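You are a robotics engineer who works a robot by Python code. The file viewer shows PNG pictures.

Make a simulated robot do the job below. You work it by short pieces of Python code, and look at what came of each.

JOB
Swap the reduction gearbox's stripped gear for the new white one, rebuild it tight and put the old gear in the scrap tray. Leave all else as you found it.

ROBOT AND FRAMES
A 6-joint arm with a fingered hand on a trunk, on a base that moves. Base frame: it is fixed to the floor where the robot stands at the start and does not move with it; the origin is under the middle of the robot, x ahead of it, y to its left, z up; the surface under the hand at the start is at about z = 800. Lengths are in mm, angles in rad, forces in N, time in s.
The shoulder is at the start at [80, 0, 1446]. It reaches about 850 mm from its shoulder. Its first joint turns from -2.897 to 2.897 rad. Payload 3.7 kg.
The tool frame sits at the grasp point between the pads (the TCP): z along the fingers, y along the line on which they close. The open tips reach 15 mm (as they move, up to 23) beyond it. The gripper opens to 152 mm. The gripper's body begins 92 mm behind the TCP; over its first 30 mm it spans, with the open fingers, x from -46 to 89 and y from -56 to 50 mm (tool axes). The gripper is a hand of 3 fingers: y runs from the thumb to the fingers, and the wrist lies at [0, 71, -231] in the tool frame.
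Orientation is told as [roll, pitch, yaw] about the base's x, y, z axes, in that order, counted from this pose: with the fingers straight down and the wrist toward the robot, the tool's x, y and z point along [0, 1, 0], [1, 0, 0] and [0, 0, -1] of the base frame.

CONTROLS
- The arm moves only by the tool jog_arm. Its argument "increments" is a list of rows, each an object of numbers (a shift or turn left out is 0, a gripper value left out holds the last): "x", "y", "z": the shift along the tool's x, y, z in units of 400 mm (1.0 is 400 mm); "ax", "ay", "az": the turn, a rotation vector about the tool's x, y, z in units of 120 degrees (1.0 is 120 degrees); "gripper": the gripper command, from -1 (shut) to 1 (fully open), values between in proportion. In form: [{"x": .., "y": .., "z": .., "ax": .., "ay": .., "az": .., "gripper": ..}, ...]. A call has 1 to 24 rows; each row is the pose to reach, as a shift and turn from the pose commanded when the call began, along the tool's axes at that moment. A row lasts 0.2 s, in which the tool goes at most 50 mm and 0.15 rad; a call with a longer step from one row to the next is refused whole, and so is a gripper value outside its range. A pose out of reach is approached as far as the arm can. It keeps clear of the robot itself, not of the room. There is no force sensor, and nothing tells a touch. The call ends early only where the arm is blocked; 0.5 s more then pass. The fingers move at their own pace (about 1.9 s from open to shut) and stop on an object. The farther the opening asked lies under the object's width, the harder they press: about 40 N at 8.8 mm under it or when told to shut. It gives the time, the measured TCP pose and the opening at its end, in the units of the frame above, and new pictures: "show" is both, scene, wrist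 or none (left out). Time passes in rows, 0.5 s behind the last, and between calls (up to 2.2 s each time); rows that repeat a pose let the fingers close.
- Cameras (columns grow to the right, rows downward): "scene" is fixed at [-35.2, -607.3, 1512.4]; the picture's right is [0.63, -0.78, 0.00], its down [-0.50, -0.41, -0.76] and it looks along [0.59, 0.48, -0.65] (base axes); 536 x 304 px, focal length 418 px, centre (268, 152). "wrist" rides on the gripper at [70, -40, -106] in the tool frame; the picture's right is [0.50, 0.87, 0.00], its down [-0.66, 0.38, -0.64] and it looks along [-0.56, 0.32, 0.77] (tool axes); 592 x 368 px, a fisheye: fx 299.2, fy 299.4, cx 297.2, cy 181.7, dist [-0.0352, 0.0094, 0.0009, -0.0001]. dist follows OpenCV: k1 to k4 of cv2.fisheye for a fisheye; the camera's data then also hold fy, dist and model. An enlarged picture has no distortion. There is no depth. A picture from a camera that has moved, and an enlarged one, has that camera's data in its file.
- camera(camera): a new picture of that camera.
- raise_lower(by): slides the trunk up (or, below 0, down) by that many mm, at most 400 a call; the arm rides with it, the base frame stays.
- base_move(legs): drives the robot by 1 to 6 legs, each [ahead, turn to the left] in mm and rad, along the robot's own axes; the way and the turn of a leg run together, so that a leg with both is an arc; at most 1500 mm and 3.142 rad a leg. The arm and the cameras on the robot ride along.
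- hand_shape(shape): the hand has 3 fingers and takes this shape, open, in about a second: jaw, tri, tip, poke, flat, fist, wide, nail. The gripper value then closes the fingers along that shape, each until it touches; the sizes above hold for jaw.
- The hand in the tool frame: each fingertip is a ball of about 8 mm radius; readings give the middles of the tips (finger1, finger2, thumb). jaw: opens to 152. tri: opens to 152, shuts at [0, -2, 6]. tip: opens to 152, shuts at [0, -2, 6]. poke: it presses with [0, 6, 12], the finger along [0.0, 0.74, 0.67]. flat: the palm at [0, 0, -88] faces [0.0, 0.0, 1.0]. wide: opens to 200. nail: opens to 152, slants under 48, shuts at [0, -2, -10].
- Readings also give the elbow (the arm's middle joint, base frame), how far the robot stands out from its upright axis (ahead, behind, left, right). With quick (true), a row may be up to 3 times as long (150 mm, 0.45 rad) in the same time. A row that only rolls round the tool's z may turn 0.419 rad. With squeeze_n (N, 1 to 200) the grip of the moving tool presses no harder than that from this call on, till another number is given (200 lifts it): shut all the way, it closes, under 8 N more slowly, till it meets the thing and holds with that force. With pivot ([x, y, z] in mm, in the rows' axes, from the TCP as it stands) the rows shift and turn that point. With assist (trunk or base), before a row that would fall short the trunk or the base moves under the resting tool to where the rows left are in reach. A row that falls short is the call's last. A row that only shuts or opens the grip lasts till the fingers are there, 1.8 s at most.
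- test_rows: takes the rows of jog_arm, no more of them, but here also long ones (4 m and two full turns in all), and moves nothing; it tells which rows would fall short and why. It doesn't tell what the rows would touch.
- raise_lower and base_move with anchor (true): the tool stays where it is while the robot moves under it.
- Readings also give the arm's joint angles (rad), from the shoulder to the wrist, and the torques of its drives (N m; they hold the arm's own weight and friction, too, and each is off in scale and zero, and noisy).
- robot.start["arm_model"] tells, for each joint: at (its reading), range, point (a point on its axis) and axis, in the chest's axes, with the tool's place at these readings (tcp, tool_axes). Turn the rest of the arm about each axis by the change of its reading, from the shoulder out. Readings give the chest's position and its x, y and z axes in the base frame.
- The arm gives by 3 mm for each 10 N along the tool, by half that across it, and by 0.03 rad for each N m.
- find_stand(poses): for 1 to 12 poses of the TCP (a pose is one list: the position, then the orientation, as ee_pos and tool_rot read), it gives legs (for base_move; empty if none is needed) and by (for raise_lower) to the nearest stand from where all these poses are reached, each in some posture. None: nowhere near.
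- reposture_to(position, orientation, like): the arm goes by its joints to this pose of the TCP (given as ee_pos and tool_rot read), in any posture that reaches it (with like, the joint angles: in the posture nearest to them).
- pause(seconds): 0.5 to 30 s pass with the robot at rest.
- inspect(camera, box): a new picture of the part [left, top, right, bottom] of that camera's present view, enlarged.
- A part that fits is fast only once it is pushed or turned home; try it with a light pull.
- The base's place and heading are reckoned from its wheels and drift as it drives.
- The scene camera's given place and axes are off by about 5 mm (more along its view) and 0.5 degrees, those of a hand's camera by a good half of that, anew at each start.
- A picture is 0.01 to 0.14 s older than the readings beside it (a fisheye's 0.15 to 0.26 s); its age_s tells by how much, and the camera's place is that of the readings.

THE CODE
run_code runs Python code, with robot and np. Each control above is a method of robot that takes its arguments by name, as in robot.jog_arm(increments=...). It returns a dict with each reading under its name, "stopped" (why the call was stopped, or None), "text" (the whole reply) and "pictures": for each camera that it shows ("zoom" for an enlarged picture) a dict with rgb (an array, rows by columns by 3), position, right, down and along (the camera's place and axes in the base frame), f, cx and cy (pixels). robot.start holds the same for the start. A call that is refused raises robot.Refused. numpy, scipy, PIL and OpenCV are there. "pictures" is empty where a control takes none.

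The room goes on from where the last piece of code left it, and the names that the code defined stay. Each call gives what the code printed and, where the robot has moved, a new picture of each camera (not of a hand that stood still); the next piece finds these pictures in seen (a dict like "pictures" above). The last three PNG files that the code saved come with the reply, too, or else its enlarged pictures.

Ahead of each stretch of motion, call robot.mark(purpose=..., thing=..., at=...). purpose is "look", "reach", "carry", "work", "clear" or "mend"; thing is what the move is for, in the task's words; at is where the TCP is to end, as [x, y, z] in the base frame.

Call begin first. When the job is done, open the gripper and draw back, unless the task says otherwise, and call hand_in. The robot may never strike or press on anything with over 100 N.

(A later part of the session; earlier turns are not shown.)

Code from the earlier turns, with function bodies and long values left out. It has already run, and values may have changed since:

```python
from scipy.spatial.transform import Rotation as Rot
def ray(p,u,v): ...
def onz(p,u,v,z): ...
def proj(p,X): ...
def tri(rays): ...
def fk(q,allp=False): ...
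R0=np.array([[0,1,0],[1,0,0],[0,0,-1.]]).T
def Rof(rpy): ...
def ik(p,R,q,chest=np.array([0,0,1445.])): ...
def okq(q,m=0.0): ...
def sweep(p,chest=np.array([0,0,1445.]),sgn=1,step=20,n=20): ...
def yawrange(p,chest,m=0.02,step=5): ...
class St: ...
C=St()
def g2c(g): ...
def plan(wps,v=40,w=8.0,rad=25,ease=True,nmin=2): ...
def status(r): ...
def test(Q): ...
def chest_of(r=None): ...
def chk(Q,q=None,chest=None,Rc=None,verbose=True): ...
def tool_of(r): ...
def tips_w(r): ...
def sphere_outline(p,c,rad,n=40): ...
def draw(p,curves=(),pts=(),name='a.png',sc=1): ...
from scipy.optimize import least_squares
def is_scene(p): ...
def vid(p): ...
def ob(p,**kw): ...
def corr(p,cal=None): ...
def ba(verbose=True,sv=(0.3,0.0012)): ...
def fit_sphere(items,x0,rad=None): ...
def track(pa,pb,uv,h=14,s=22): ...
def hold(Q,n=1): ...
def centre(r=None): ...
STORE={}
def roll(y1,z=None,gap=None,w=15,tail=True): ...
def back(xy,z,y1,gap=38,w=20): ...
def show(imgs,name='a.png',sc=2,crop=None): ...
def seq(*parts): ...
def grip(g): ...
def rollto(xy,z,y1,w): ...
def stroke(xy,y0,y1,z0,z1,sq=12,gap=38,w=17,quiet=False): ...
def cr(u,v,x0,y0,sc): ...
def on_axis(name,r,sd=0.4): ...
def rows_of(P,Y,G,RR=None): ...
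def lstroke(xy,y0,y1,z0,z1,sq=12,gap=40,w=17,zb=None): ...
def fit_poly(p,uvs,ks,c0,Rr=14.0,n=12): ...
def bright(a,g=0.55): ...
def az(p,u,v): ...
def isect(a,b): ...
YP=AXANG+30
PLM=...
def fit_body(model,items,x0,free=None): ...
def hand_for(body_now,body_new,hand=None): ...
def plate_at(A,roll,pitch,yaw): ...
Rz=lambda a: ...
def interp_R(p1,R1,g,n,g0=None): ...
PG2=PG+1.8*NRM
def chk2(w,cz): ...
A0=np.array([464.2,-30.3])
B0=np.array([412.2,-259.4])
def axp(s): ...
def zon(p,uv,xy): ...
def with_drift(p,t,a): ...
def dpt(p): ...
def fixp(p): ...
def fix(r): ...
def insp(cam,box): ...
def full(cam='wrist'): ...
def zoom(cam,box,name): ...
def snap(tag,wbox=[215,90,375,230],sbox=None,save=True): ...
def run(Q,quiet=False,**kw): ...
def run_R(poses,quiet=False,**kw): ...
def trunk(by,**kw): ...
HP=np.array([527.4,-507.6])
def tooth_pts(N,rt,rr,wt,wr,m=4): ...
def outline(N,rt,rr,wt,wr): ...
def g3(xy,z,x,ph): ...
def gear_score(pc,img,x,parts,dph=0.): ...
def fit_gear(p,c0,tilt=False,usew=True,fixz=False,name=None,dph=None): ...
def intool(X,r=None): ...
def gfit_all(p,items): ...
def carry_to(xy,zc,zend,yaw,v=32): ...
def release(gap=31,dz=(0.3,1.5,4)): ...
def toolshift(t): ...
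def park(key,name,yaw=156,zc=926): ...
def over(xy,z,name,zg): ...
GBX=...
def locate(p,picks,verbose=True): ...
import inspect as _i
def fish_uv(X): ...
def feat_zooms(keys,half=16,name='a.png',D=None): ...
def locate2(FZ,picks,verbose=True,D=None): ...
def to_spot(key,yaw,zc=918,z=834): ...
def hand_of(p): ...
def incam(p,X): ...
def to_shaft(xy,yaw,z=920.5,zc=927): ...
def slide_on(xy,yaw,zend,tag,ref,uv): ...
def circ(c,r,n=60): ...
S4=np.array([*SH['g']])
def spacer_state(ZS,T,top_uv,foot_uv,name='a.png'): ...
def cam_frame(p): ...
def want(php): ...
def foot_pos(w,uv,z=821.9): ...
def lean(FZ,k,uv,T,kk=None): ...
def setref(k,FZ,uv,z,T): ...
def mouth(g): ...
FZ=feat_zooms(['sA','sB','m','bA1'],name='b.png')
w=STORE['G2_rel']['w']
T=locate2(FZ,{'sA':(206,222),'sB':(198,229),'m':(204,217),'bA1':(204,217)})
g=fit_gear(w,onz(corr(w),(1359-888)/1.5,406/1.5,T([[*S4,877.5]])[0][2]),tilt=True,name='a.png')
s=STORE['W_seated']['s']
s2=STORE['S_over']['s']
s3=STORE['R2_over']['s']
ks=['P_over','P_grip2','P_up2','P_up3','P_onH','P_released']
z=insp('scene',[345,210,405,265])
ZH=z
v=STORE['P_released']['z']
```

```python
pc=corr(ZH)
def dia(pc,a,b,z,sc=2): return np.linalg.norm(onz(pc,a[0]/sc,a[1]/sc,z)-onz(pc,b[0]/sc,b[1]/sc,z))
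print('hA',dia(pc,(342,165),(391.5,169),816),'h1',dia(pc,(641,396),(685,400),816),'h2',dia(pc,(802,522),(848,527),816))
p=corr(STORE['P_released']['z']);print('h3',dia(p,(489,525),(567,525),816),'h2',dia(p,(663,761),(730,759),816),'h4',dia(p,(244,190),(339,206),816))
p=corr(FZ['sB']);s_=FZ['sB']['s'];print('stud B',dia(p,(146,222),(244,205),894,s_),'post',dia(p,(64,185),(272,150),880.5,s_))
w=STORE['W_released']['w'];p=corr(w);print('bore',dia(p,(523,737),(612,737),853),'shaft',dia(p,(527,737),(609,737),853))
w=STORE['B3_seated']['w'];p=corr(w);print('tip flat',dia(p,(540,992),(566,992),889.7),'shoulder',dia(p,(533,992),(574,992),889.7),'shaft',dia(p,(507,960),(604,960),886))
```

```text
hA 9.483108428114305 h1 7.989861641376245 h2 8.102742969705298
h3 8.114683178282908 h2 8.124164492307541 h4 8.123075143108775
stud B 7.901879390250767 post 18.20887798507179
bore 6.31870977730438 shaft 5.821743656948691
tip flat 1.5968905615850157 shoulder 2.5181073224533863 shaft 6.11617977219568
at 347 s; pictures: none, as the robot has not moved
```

```python
print(HP,PG2,YP)
Q1=plan([(440,-260,925,160,40),(500,-420,915,125,49),(HP[0],HP[1],870,107.6,49),(HP[0],HP[1],818.5,107.6,49)],v=40,w=8,rad=40)
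ok,q=chk(Q1,verbose=True);print(ok)
sv=(C.p.copy(),C.yaw,C.gap)
C.p=Q1[-1,:3].copy();C.yaw=107.6
Q2=plan([(HP[0],HP[1],925,107.6,33),(*PG2[:2],925,107.2,33),(*PG2[:2],889,107.2,33)],v=40,w=8,rad=40)
for cz in (1377.6,1430,1478):
    c0,Rc=chest_of();print(cz);ok,q2=chk(Q2,q=q,chest=[c0[0],c0[1],cz],verbose=(cz==1377.6));print(ok,q2)
C.p,C.yaw,C.gap=sv
print([ (j['range']) for j in robot.start['arm_model']['joints']] if 'joints' in robot.start['arm_model'] else robot.start['arm_model'].keys())
```

```text
[ 527.4 -507.6] [ 446.68 -147.73] 107.2119491090416
[ 432.02 -226.15  919.03  165.97   33.3 ] [-1.13 -0.23  2.37 -0.26 -1.49 -2.79] OK
[ 441.8  -262.35  923.28  159.21   39.2 ] [-0.98 -0.19  2.36 -0.25 -1.51 -2.82] OK
[ 454.18 -297.82  922.64  151.73   42.13] [-0.86 -0.14  2.31 -0.25 -1.51 -2.82] OK
[ 467.14 -332.37  920.48  144.17   44.07] [-0.76 -0.08  2.24 -0.27 -1.51 -2.79] OK
[ 480.09 -366.91  918.32  136.61   46.01] [-0.67 -0.01  2.16 -0.3  -1.51 -2.75] OK
[ 492.98 -401.67  915.11  129.06   47.84] [-0.6   0.06  2.06 -0.33 -1.5  -2.69] OK
[ 504.89 -436.16  905.53  121.84   48.85] [-0.54  0.13  1.93 -0.37 -1.46 -2.62] OK
[ 515.3  -468.92  889.87  115.28   49.  ] [-0.48  0.19  1.78 -0.41 -1.4  -2.54] OK
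[ 524.61 -498.69  868.97  109.37   49.  ] [-0.44  0.26  1.61 -0.45 -1.33 -2.44] OK
[ 527.4  -507.6   833.62  107.6    49.  ] [-0.43  0.27  1.45 -0.48 -1.21 -2.36] OK
[ 527.4 -507.6  818.5  107.6   49. ] [-0.43  0.27  1.4  -0.49 -1.16 -2.33] OK
True
1377.6
[ 527.4  -507.6   840.98  107.6    29.84] [-0.43  0.27  1.48 -0.47 -1.23 -2.37] OK
[ 527.4  -507.6   878.45  107.6    31.25] [-0.43  0.29  1.6  -0.46 -1.36 -2.44] OK
[ 525.41 -498.73  913.83  107.59   32.58] [-0.44  0.29  1.73 -0.45 -1.48 -2.48] OK
[ 517.86 -465.09  925.    107.55   33.  ] [-0.51  0.24  1.85 -0.49 -1.57 -2.46] OK
[ 509.66 -428.52  925.    107.51   33.  ] [-0.6   0.19  1.93 -0.53 -1.63 -2.4 ] OK
[ 501.46 -391.96  925.    107.47   33.  ] [-0.7   0.14  2.   -0.58 -1.69 -2.34] OK
[ 493.26 -355.4   925.    107.43   33.  ] [-0.81  0.09  2.06 -0.63 -1.76 -2.27] OK
[ 485.06 -318.84  925.    107.39   33.  ] [-0.93  0.06  2.1  -0.68 -1.82 -2.19] OK
[ 476.86 -282.27  925.    107.35   33.  ] [-1.05  0.04  2.12 -0.73 -1.9  -2.11] OK
[ 468.66 -245.71  925.    107.31   33.  ] [-1.19  0.04  2.13 -0.77 -1.97 -2.03] OK
[ 460.46 -209.15  925.    107.27   33.  ] [-1.32  0.05  2.12 -0.81 -2.05 -1.94] BAD
[ 452.27 -172.61  924.27  107.23   33.  ] [-1.44  0.07  2.09 -0.83 -2.12 -1.85] BAD
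[ 446.68 -147.73  903.99  107.2    33.  ] [-1.52  0.06  2.01 -0.81 -2.11 -1.73] BAD
[ 446.68 -147.73  889.    107.2    33.  ] [-1.52  0.05  1.97 -0.79 -2.07 -1.68] BAD
False [-1.52  0.05  0.    1.97 -0.79 -2.07 -1.68]
1430
True [-1.52  0.01  0.    1.8  -0.72 -1.93 -1.53]
1478
True [-1.52  0.01  0.    1.63 -0.69 -1.79 -1.41]
dict_keys(['at', 'range', 'point', 'axis', 'slides', 'tcp', 'tool_axes'])
at 347 s; pictures: none, as the robot has not moved
```

```python
Q=hold(plan([(440,-255,928,160,40),(500,-420,912,125,49),(HP[0],HP[1],868,107.6,49),(HP[0],HP[1],838,107.6,49)],v=42,w=8.3,rad=40),2)
assert chk(Q,verbose=False)[0]
robot.mark(purpose='reach',thing='top plate',at=[*HP,818.5])
r=run(Q)
d=snap('P2_over',wbox=[150,20,440,310],save=False);show([d['w']],'a.png',2)
zs=insp('scene',[200,135,295,225]);show([zs],'b.png',3);STORE['gears_on']=zs
print(STORE['P_grip2']['r']['fingertips'],STORE['P_grip2']['r']['finger_gap'],STORE['P_released']['r']['fingertips'])
```

```text
t 349.8 pos [525.9, -507.3, 840.5] rot [ -0.23   0.29 107.41] gap 46.9 stopped None | err [-1.5  0.3  2.5]
  tips [[28.0, 15.6, 6.3], [-27.7, 16.1, 5.7], [-0.3, -31.8, 6.4]] q [-0.422, 0.267, 0.0, 1.482, -0.473, -1.223, -2.368] tq [-2.82, 11.22, -1.28, 6.32, -0.35, 0.37, 0.31] chest [124.3, -176.7, 1377.6]
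[[22.4, 12.5, 6.5], [-15.1, 7.9, 2.8], [0.2, -19.2, 3.3]] 35.3 [[31.6, 18.2, 6.3], [-30.9, 18.2, 6.3], [0.4, -35.3, 6.3]]
at 350 s; pictures: scene, wrist, a.png, b.png
```

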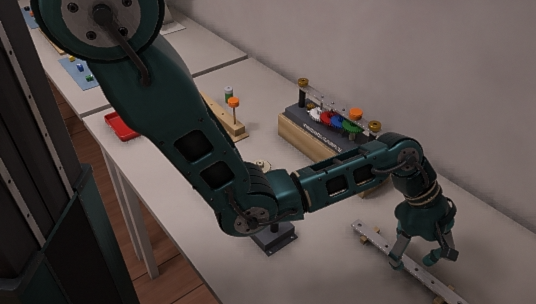

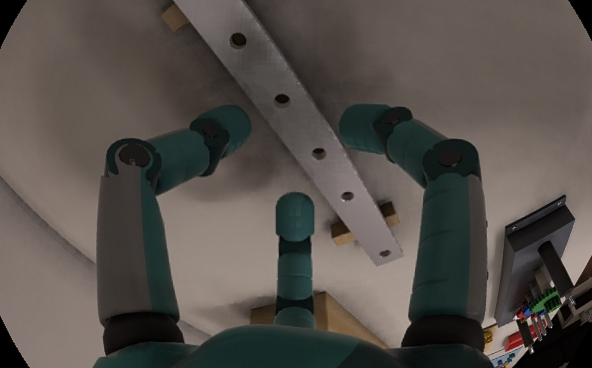

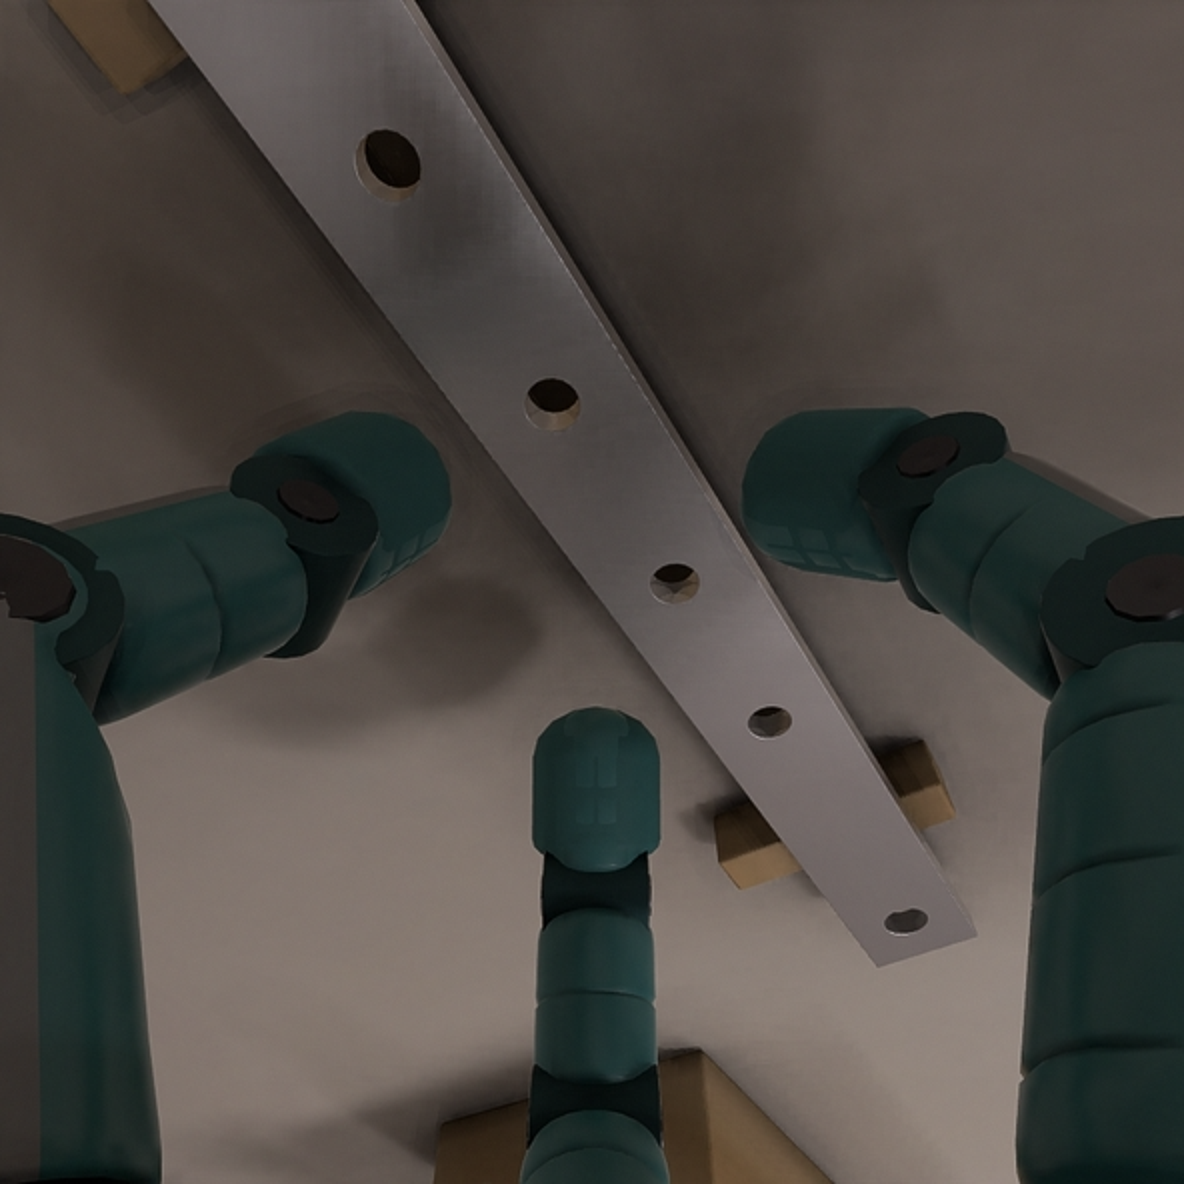

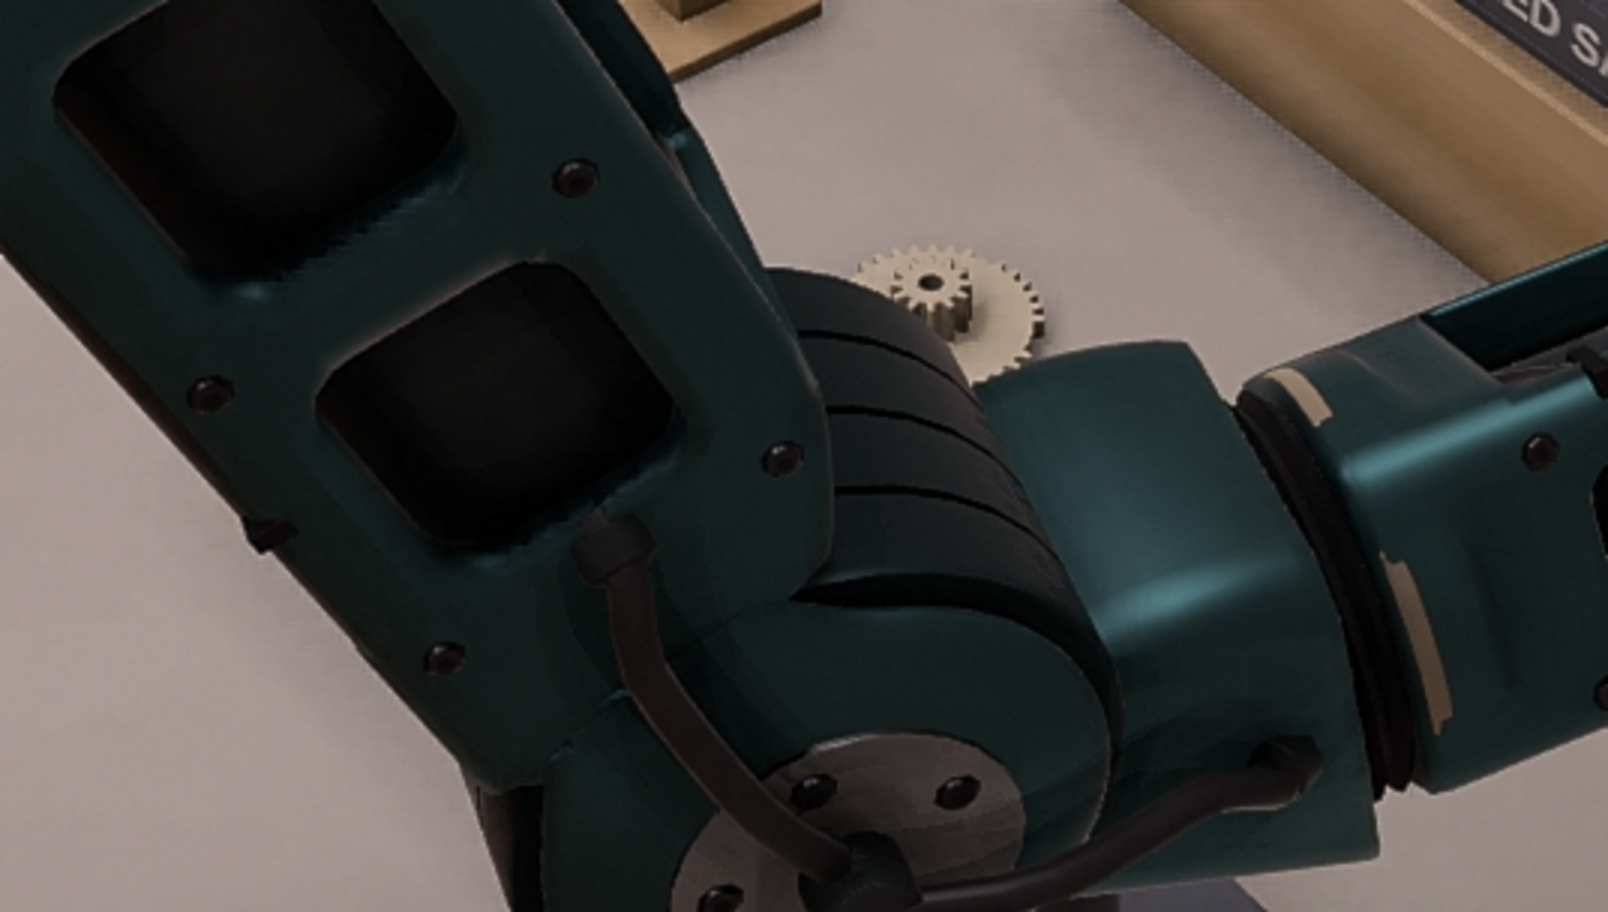

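```python
def fit_plate(p,picks,sc=2,x0=None,r=None):
    dct={k:((v[0]+.5)/sc-.5,(v[1]+.5)/sc-.5) for k,v in picks.items()}
    if x0 is None:
        tp=np.array(p['position'])-Rof((r or C.last)['tool_rot'])@np.array([70,-40,-106.]);x0=np.r_[tp+[-8,2,-3],0,0,np.radians(77.2)]
    x,res=fit_body(PLM,[(p,dct)],x0)
    R=Rof((r or C.last)['tool_rot']);tp=np.array(p['position'])-R@np.array([70,-40,-106.])
    Rb=Rot.from_euler('xyz',x[3:]).as_matrix()
    print('plate',x[:3].round(1),np.degrees(x[3:]).round(2),'rms',np.sqrt(np.mean(res**2)).round(2),'| TCP in plate frame',(Rb.T@(tp-x[:3])).round(1),'tcp',tp.round(1))
    return x
x=fit_plate(STORE['P2_over']['w'],{'h4':(388,166),'h3':(553,405),'h2':(675,583),'h1':(769,722),'hA':(906,921),'cAn':(977,935),'cAf':(879,967)})
x_=fit_plate(STORE['P_up3']['w'],{'h4':(312,172),'h3':(539,507),'h2':(702,745),'h1':(825,926),'hA':(996,1175)},r=STORE['P_up3']['r'])
x_=fit_plate(STORE['P_released']['z'],{'h4':(292,198),'h3':(528,525),'h2':(696,760),'h1':(823,935),'hA':(998,1177)},r=STORE['P_released']['r'])
```

```text
plate [ 519.7 -501.5  816.3] [-1.09  0.28 79.1 ] rms 0.3 | TCP in plate frame [-3.5 -7.7 23.2] tcp [ 526.2 -506.2  839.7]
plate [ 438.  -144.8  927.2] [-1197.63    -0.55    78.16] rms 0.23 | TCP in plate frame [  0.7   1.9 -10.3] tcp [ 448.  -146.1  930.3]
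plate [ 517.  -504.4  818. ] [3658.01    0.07   79.13] rms 0.16 | TCP in plate frame [-0.1 -3.4  8. ] tcp [ 525.4 -506.1  819.4]
at 350 s; pictures: none, as the robot has not moved
```

```python
xy=C.p[:2]+[1.2,3.1];YPp=107.8;z=817.9
Q=np.array([[*xy,830,YPp,49],[*xy,822,YPp,49],[*xy,z,YPp,49],[*xy,z,YPp,49]]+[[*xy,z,YPp,g] for g in (43,38,33,33,33)])
r=run(Q,squeeze_n=25)
d=snap('P2_grip',wbox=[185,45,405,265],save=False);show([STORE['P_grip2']['w'],d['w']],'a.png',1.5);print(d['w']['f'])
```

```text
t 352.5 pos [528.9, -504.6, 819.6] rot [ -0.29   0.29 107.53] gap 35.7 stopped None | err [ 0.3 -0.1  1.7]
  tips [[24.1, 13.9, 5.8], [-9.7, 5.9, -0.1], [0.4, -15.1, 1.4]] q [-0.429, 0.267, 0.0, 1.407, -0.49, -1.161, -2.323] tq [-2.26, 11.27, -1.17, 6.0, -0.23, 0.24, 0.28] chest [124.5, -177.0, 1377.6]
700.7
at 352 s; pictures: scene, wrist, a.png
```

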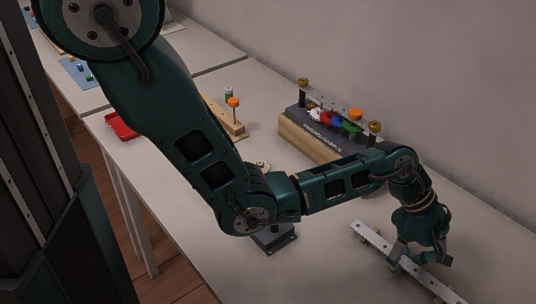

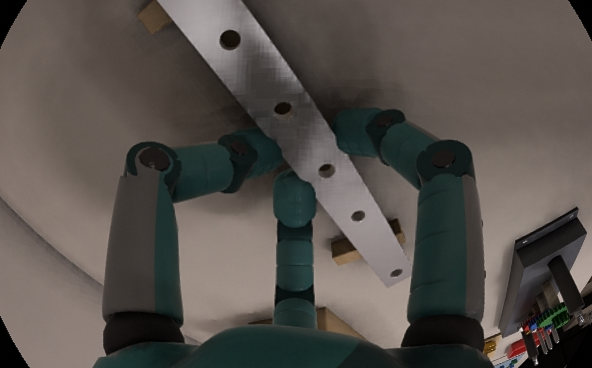

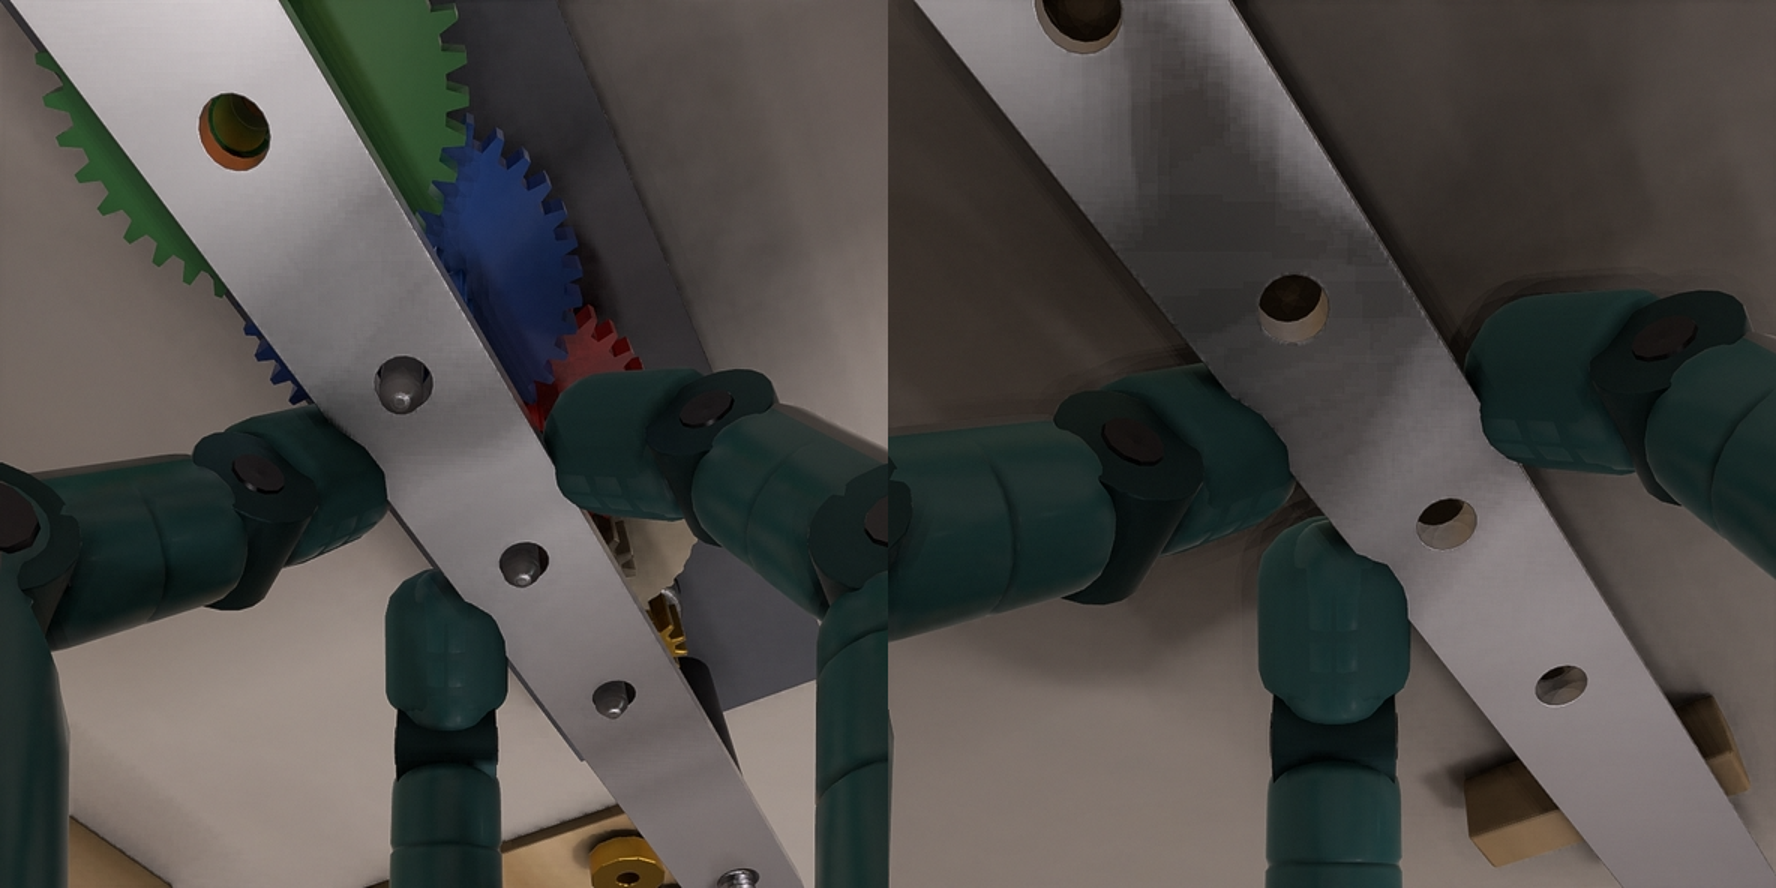

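```python
d=snap('P2_grip',wbox=[150,20,440,310],sbox=[345,205,465,304],save=False);show([d['w']],'a.png',2);show([d['s']],'b.png',3)
show([STORE['P_grip2_full'],full('wrist')],'c.png',1.5)
```

```text
Traceback (most recent call last):
  File "code183", line 2, in <module>
    show([STORE['P_grip2_full'],full('wrist')],'c.png',1.5)
    ~~~~^^^^^^^^^^^^^^^^^^^^^^^^^^^^^^^^^^^^^^^^^^^^^^^^^^^
  File "code29", line 5, in show
    a=im['rgb'] if isinstance(im,dict) else im
      ~~^^^^^^^
KeyError: 'rgb'
at 352 s; pictures: a.png, b.png
```

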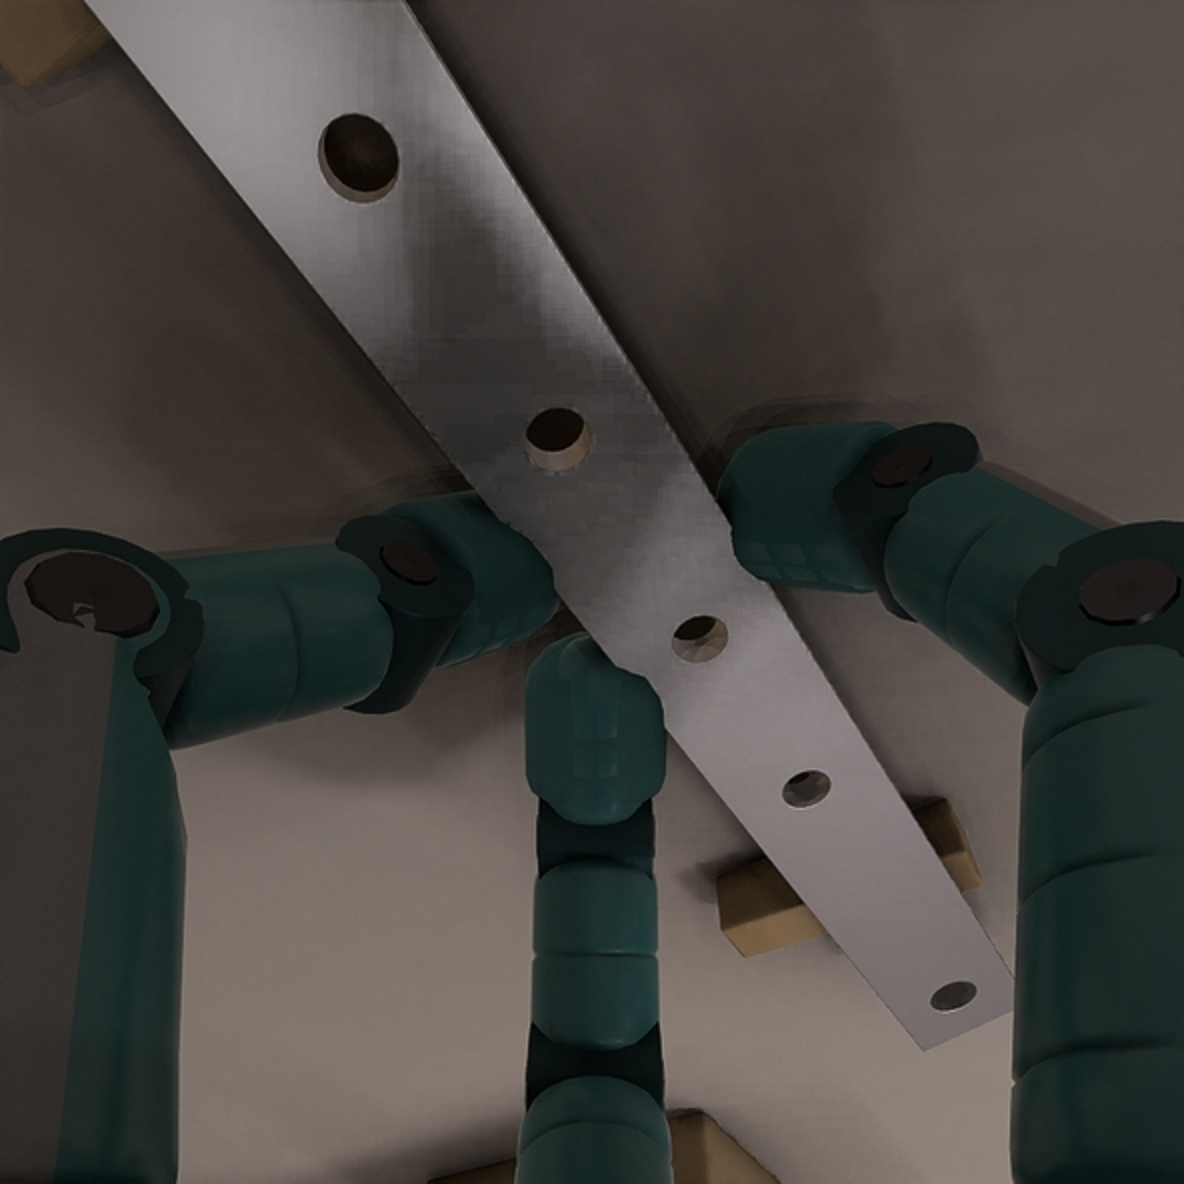

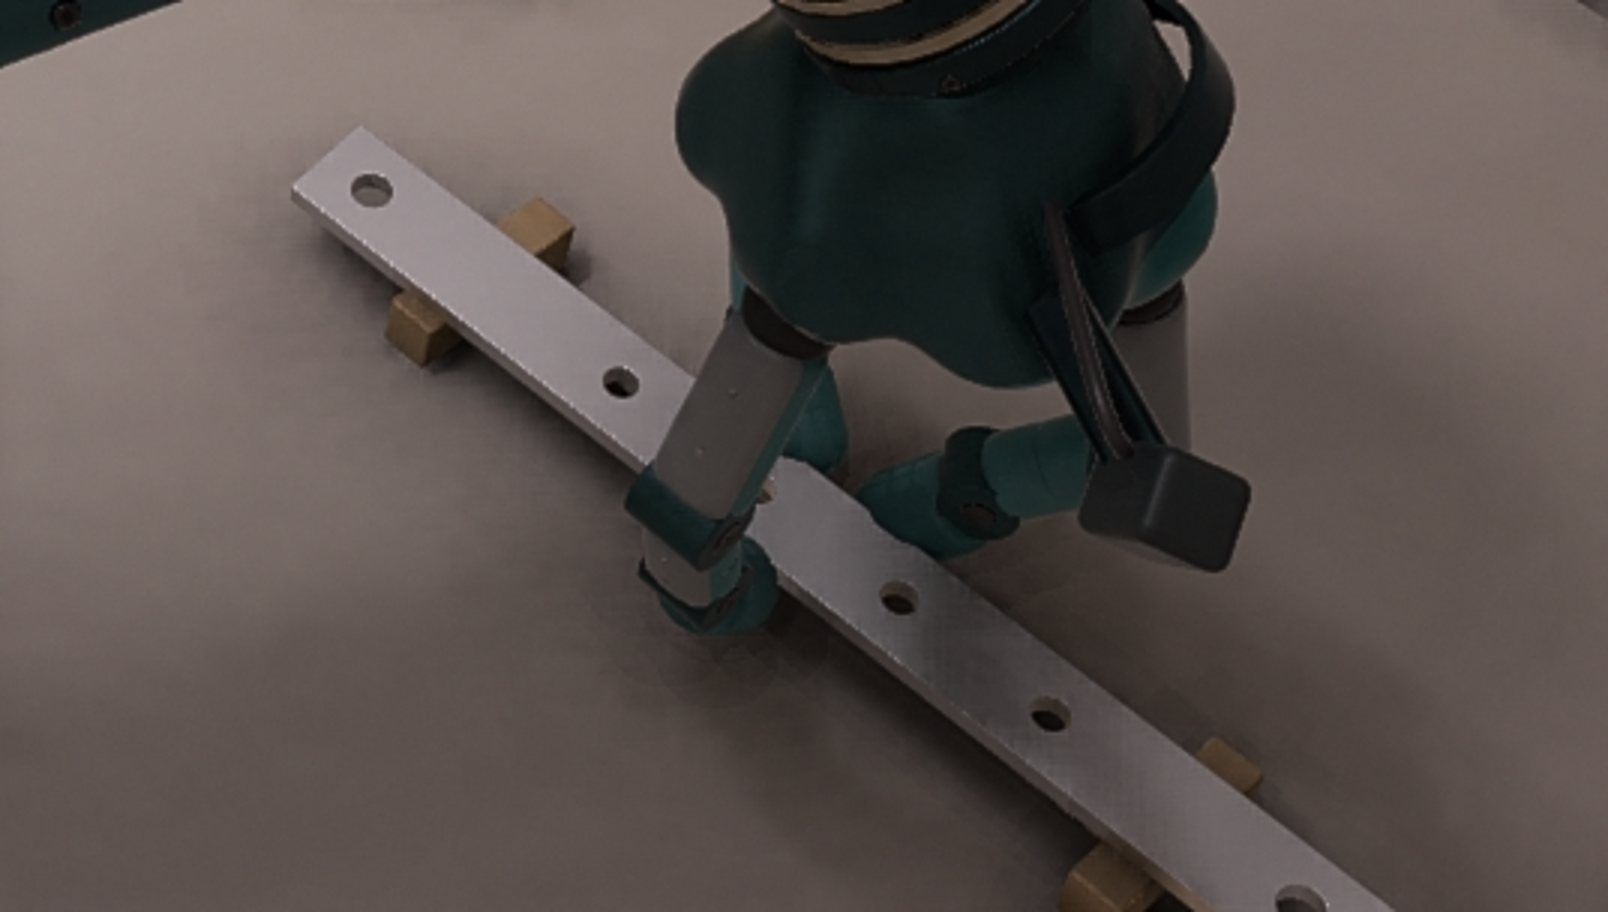

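```python
def fit_plate2(items,x0,verbose=True):
    """items: (picture, scale, {point:uv}, {'n':[uv..],'f':[uv..]} top-edge points, weight)"""
    def f(x):
        R=Rot.from_euler('xyz',x[3:6]).as_matrix();res=[]
        for p,sc,pts,edges,wt in items:
            pc=corr(p);o=x[6:9] if is_scene(p) else 0
            for n,uv in pts.items(): res+=list(wt*(proj(pc,x[:3]+o+R@np.array(PLM[n],float))[0]-((np.array(uv)+.5)/sc-.5)))
            for e,uvs in edges.items():
                y=12 if e=='n' else -12
                a,b=proj(pc,x[:3]+o+(R@np.array([[-40,y,0],[100,y,0.]]).T).T);t=(b-a)/np.linalg.norm(b-a)
                for uv in uvs: q=(np.array(uv)+.5)/sc-.5-a;res.append(wt*(q[0]*t[1]-q[1]*t[0]))
        return np.r_[res,x[6:9]/4]
    s=least_squares(f,np.r_[x0,0,0,0],x_scale=[1,1,1,.01,.01,.01,1,1,1]);x=s.x
    if verbose: print('plate',x[:3].round(1),np.degrees(x[3:6]).round(2),'rms',np.sqrt(np.mean(s.fun**2)).round(2),'scene off',x[6:].round(1))
    return x[:6]
def tcp_in_plate(p,x,r=None):
    R=Rof((r or C.last)['tool_rot']);tp=np.array(p['position'])-R@np.array([70,-40,-106.]);Rb=Rot.from_euler('xyz',x[3:]).as_matrix();return (Rb.T@(tp-x[:3])).round(1)
d=STORE['P2_grip']
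itw=(d['w'],2,{'h4':(359,158),'h3':(558,440),'h2':(700,639),'h1':(806,789),'hA':(953,996),'cAf':(924,1050)},{'f':[(85,0),(230,182),(440,447),(760,846)],'n':[(403,0),(560,248),(690,456),(880,756)]},1.)
its=(d['s'],3,{'hA':(371,190),'h1':(621,383),'h3':(899,597),'h4':(1051,714),'cAn':(292,188),'cAf':(361,125)},{'f':[(690,374),(1000,612),(1390,909)],'n':[(640,463),(1060,795)]},1.)
x0=np.r_[517,-501,818,0,0,np.radians(79)]
x1=fit_plate2([itw],x0);print(tcp_in_plate(d['w'],x1));x2=fit_plate2([itw,its],x0);print(tcp_in_plate(d['w'],x2))
v=STORE['P_up3'];x3=fit_plate2([(v['w'],2,{'h4':(312,172),'h3':(539,507),'h2':(702,745),'h1':(825,926),'hA':(996,1175)},{'f':[(14,0),(200,244),(420,530),(800,1032)],'n':[(372,0),(560,308),(700,537),(1000,1038)]},1.)],np.r_[438,-145,927,0,0,1.36]);print(tcp_in_plate(v['w'],x3,v['r']))
```

```text
plate [ 516.3 -503.1  819.3] [-8.8   0.06 79.62] rms 0.45 scene off [0. 0. 0.]
[  0.6 -12.2  -0.6]
plate [ 516.4 -503.1  819. ] [-9.96 -0.08 79.61] rms 0.56 scene off [-2.4 -1.9 -0. ]
[  0.5 -12.1  -0.6]
plate [ 438.  -144.7  927.1] [-5.03 -0.61 78.2 ] rms 0.58 scene off [0. 0. 0.]
[  0.7 -10.3   2.2]
at 352 s; pictures: none, as the robot has not moved
```

```python
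p=C.p.copy()
robot.mark(purpose='carry',thing='top plate',at=[*PG2[:2],889])
r=run(np.array([[p[0],p[1],p[2]+3,C.yaw,33],[p[0],p[1],p[2]+7,C.yaw,33],[p[0],p[1],p[2]+8,C.yaw,33],[p[0],p[1],p[2]+8,C.yaw,33]]))
d=snap('P2_up',wbox=[150,20,440,310],sbox=[345,205,465,304],save=False);show([STORE['P2_grip']['w'],d['w']],'a.png',1.5)
for uv in ((359,158),(700,639),(953,996)):
    q,m=track(STORE['P2_grip']['w'],d['w'],np.array(uv)/2,h=24,s=20);print(q-np.array(uv)/2,m)
```

```text
t 353.7 pos [528.4, -505.3, 827.1] rot [ -0.29   0.29 107.53] gap 36.6 stopped None | err [-0.2 -0.8  1.2]
  tips [[24.1, 13.9, 5.8], [-9.7, 5.9, -0.1], [-0.4, -14.7, 0.1]] q [-0.429, 0.265, 0.0, 1.438, -0.483, -1.185, -2.339] tq [-2.59, 12.3, -1.12, 5.7, -0.29, 0.37, 0.28] chest [124.8, -177.2, 1377.6]
[-1.15  1.67] 0.9870731
[-0.85 -0.85] 0.9769103
[-2.66 -5.21] 0.9656924
at 354 s; pictures: scene, wrist, a.png
```

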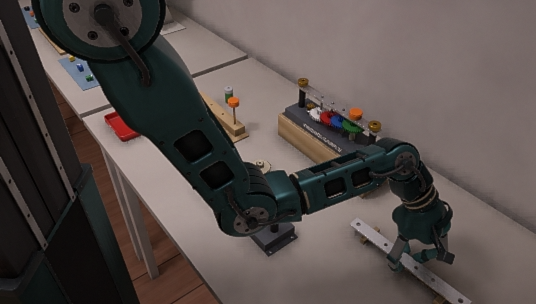

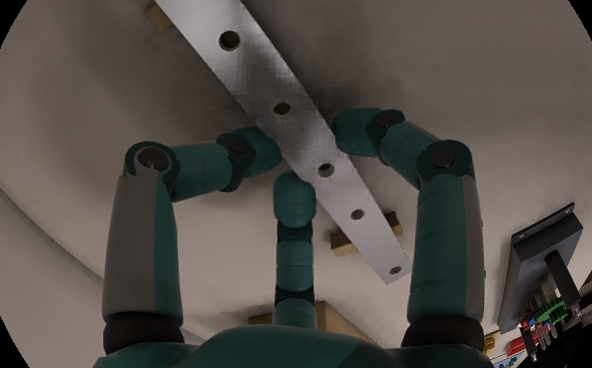

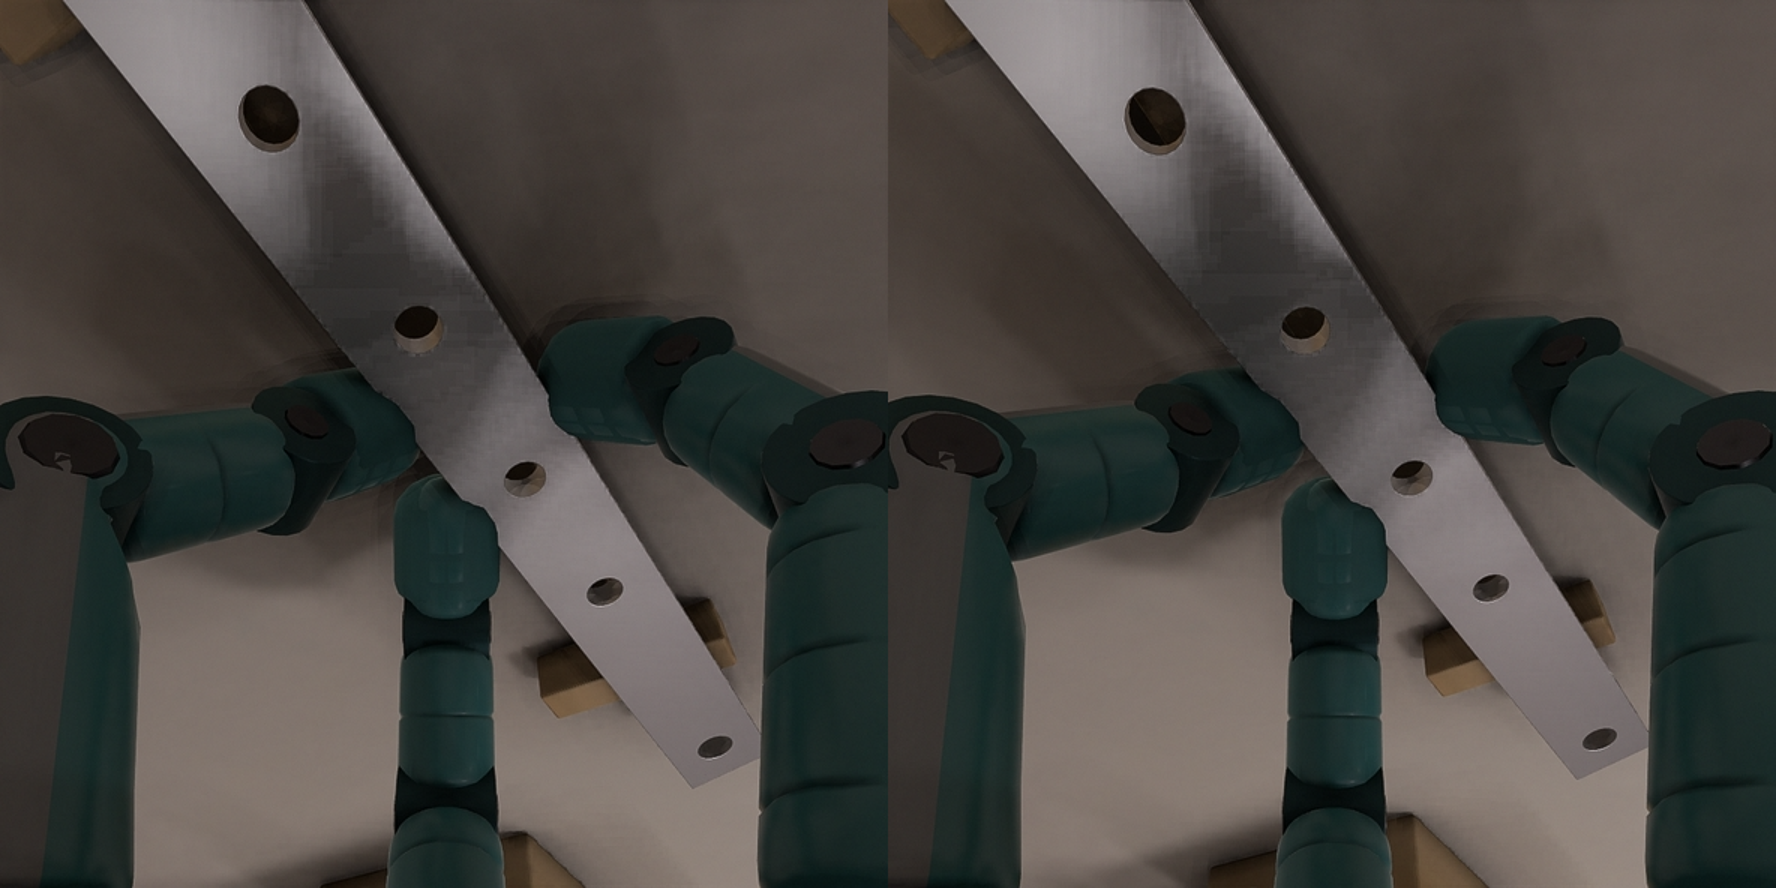

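```python
r=trunk(100)
d=snap('P2_high',wbox=[150,20,440,310],sbox=[345,180,485,304],save=False);show([d['w']],'a.png',2);show([d['s']],'b.png',3)
for uv in ((357,161),(698,637),(948,986)):
    q,m=track(STORE['P2_up']['w'],d['w'],np.array(uv)/2,h=24,s=20);print(q-np.array(uv)/2,m)
```

```text
t 355.5 pos [527.8, -505.3, 927.1] rot [ -0.29   0.4  107.53] gap 36.6 stopped None | err [-0.8 -0.8  1.2]
  tips [[24.1, 13.9, 5.8], [-10.6, 5.5, 0.5], [0.0, -14.9, 0.9]] q [-0.429, 0.267, 0.0, 1.433, -0.485, -1.182, -2.337] tq [-2.37, 11.4, -1.18, 6.36, -0.25, 0.25, 0.2] chest [124.3, -176.6, 1478.6]
[ 0.16 -0.84] 0.90500355
[3.96 5.81] 0.7787953
[0.86 1.08] 0.98594415
at 355 s; pictures: scene, wrist, a.png, b.png
```

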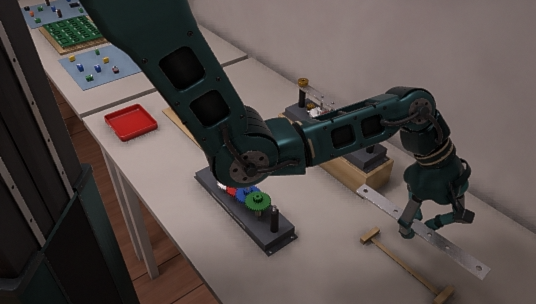

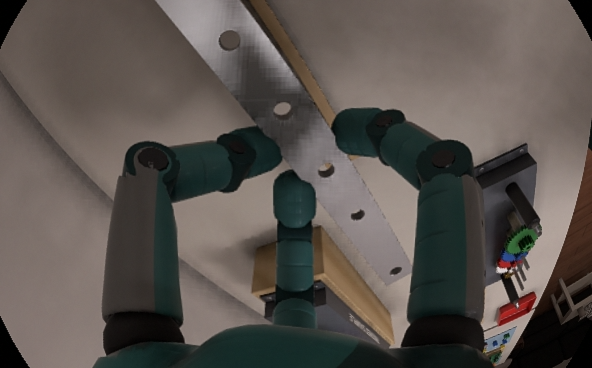

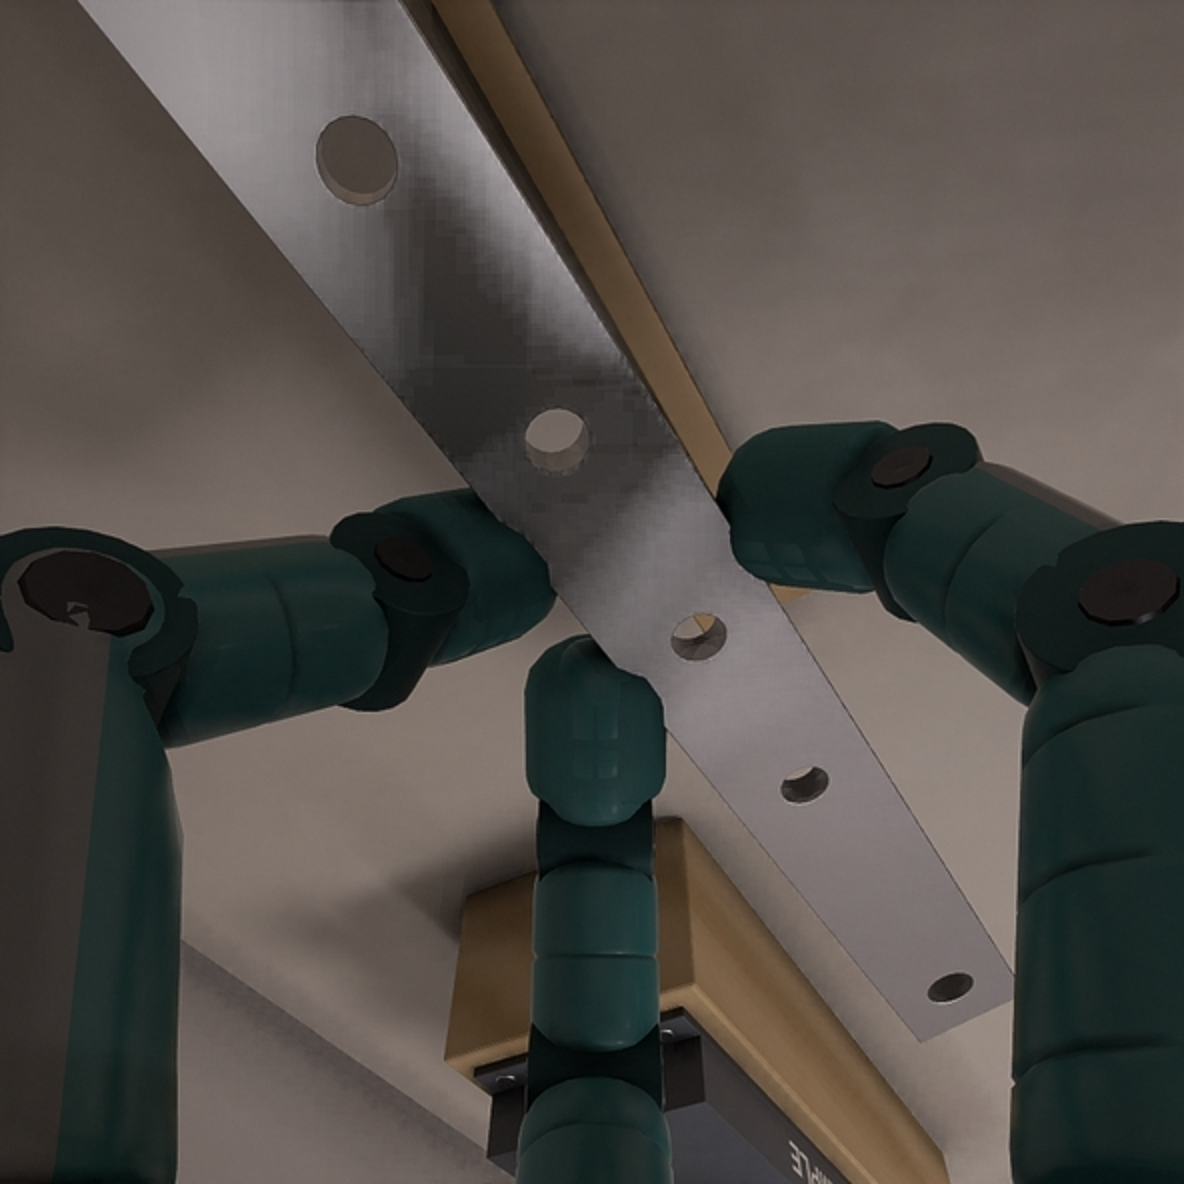

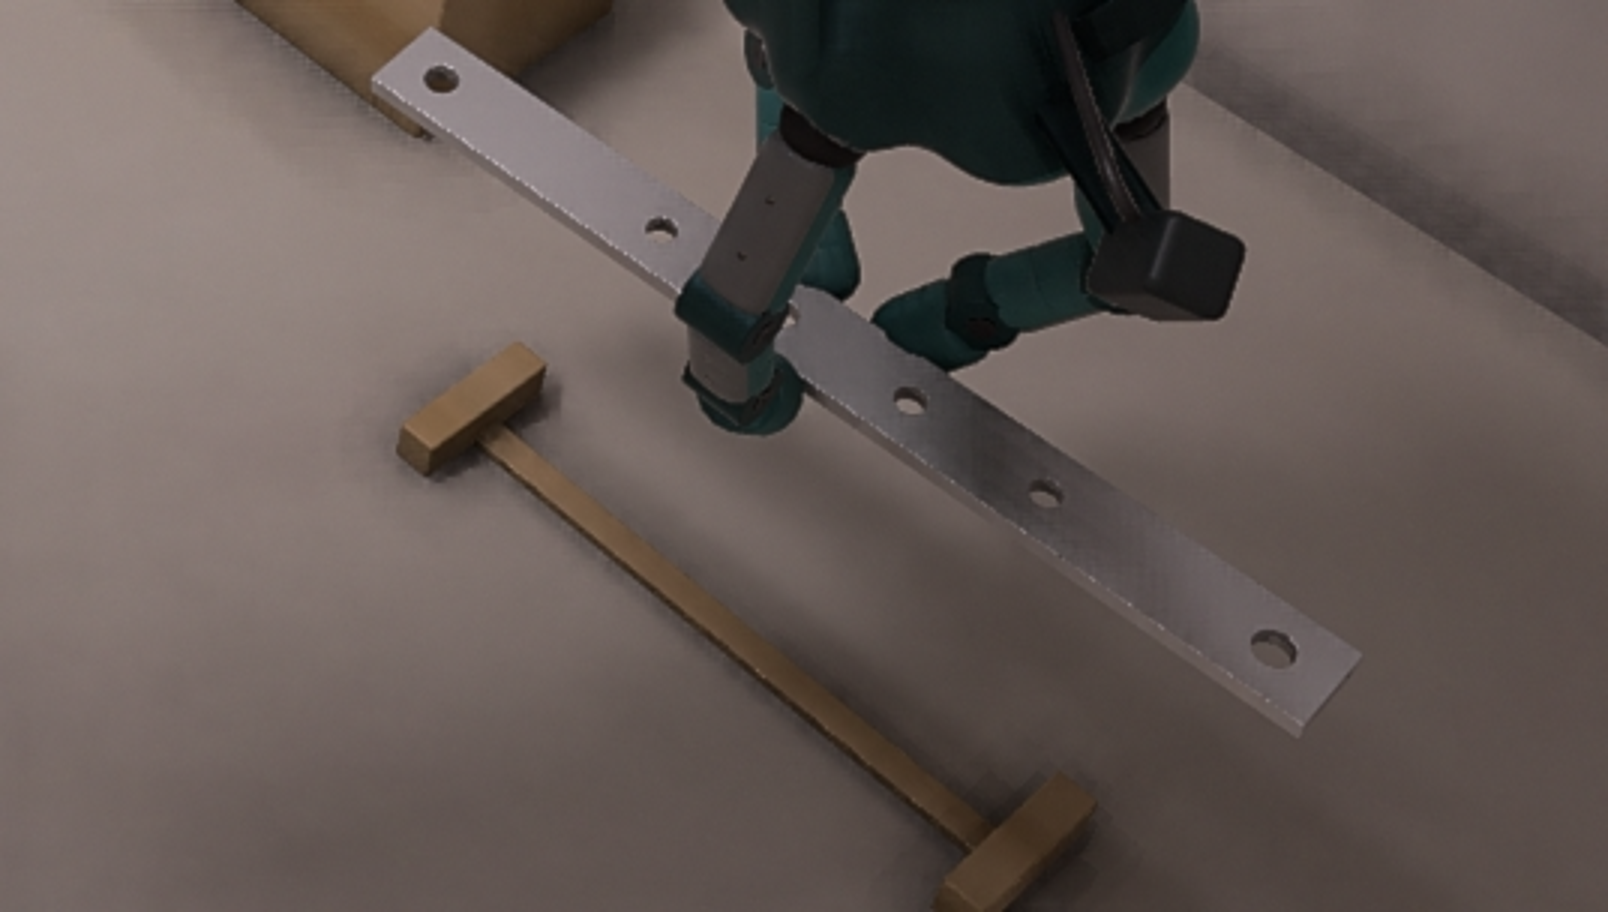

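```python
d=STORE['P2_high']
itw=(d['w'],2,{'h4':(357,161),'h3':(557,440),'h2':(698,637),'h1':(804,784),'hA':(950,987),'cAf':(919,1042)},{'f':[(79,0),(230,189),(440,450),(760,844)],'n':[(398,0),(560,255),(690,459),(880,757)]},1.)
its=(d['s'],3,{'hA':(441,78),'h1':(661,229),'h3':(910,400),'h4':(1046,493),'hB':(1273,649),'cAn':(372,77),'cAf':(433,27),'cBf':(1361,655),'cBn':(1301,725)},{},1.)
x0=np.r_[516,-503,927,-.15,0,np.radians(79)]
x1=fit_plate2([itw],x0);print(tcp_in_plate(d['w'],x1));xs=fit_plate2([its],x0);x2=fit_plate2([itw,its],x0);print(tcp_in_plate(d['w'],x2))
tp,Rh=hand_of(d['w']);Rb=Rot.from_euler('xyz',x2[3:]).as_matrix()
PIH=(Rh.T@(x2[:3]-tp),Rh.T@Rb);print(PIH[0])
def hand_from_plate(c,Rb):
    R=Rb@PIH[1].T;return np.array(c)-R@PIH[0],R
PC=np.array([*(0.5*(np.array(A0)+np.array(B0))),886.7]);Rlev=Rot.from_euler('z',np.radians(77.21)).as_matrix()
pT,RT=hand_from_plate(PC+[0,0,25],Rlev);print(pT,np.degrees(Rot.from_matrix(RT@R0.T).as_euler('xyz')))
def chkR(poses,q=None):
    c0,Rc=chest_of();q=np.array(C.last['joint angles'] if q is None else q,float);good=True
    for p,R,g in poses:
        q,ok=ik(Rc.T@(np.array(p)-c0),Rc.T@R,q,np.zeros(3));good&=ok and okq(q,0.0)
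    return good,q
print(chkR(interp_R(pT,RT,33,10)+[(pT-[0,0,27],RT,33)]))
print('cmd-vs-reading rot',np.degrees(Rot.from_matrix(Rh@C.R.T).as_rotvec()), C.p, tp)
```

```text
plate [ 516.6 -504.2  924.8] [-9.27  0.79 79.63] rms 0.43 scene off [0. 0. 0.]
[  0.4 -12.1   0.1]
plate [ 509.6 -505.8  931.5] [-8.43  1.45 78.71] rms 0.26 scene off [-0.  0.  0.]
plate [ 516.7 -504.2  924.6] [-9.08  0.65 79.64] rms 0.51 scene off [-3.6 -1.3  2.9]
[  0.4 -12.    0.2]
[10.66  5.17  2.03]
[ 450.01 -147.11  911.93] [  7.46  -4.4  104.78]
(True, array([-1.44,  0.1 ,  0.  ,  1.51, -0.6 , -1.83, -1.49]))
cmd-vs-reading rot [-0.3  -0.39 -0.27] [ 528.6 -504.5  925.9] [ 528.41 -505.91  926.77]
at 355 s; pictures: none, as the robot has not moved
```

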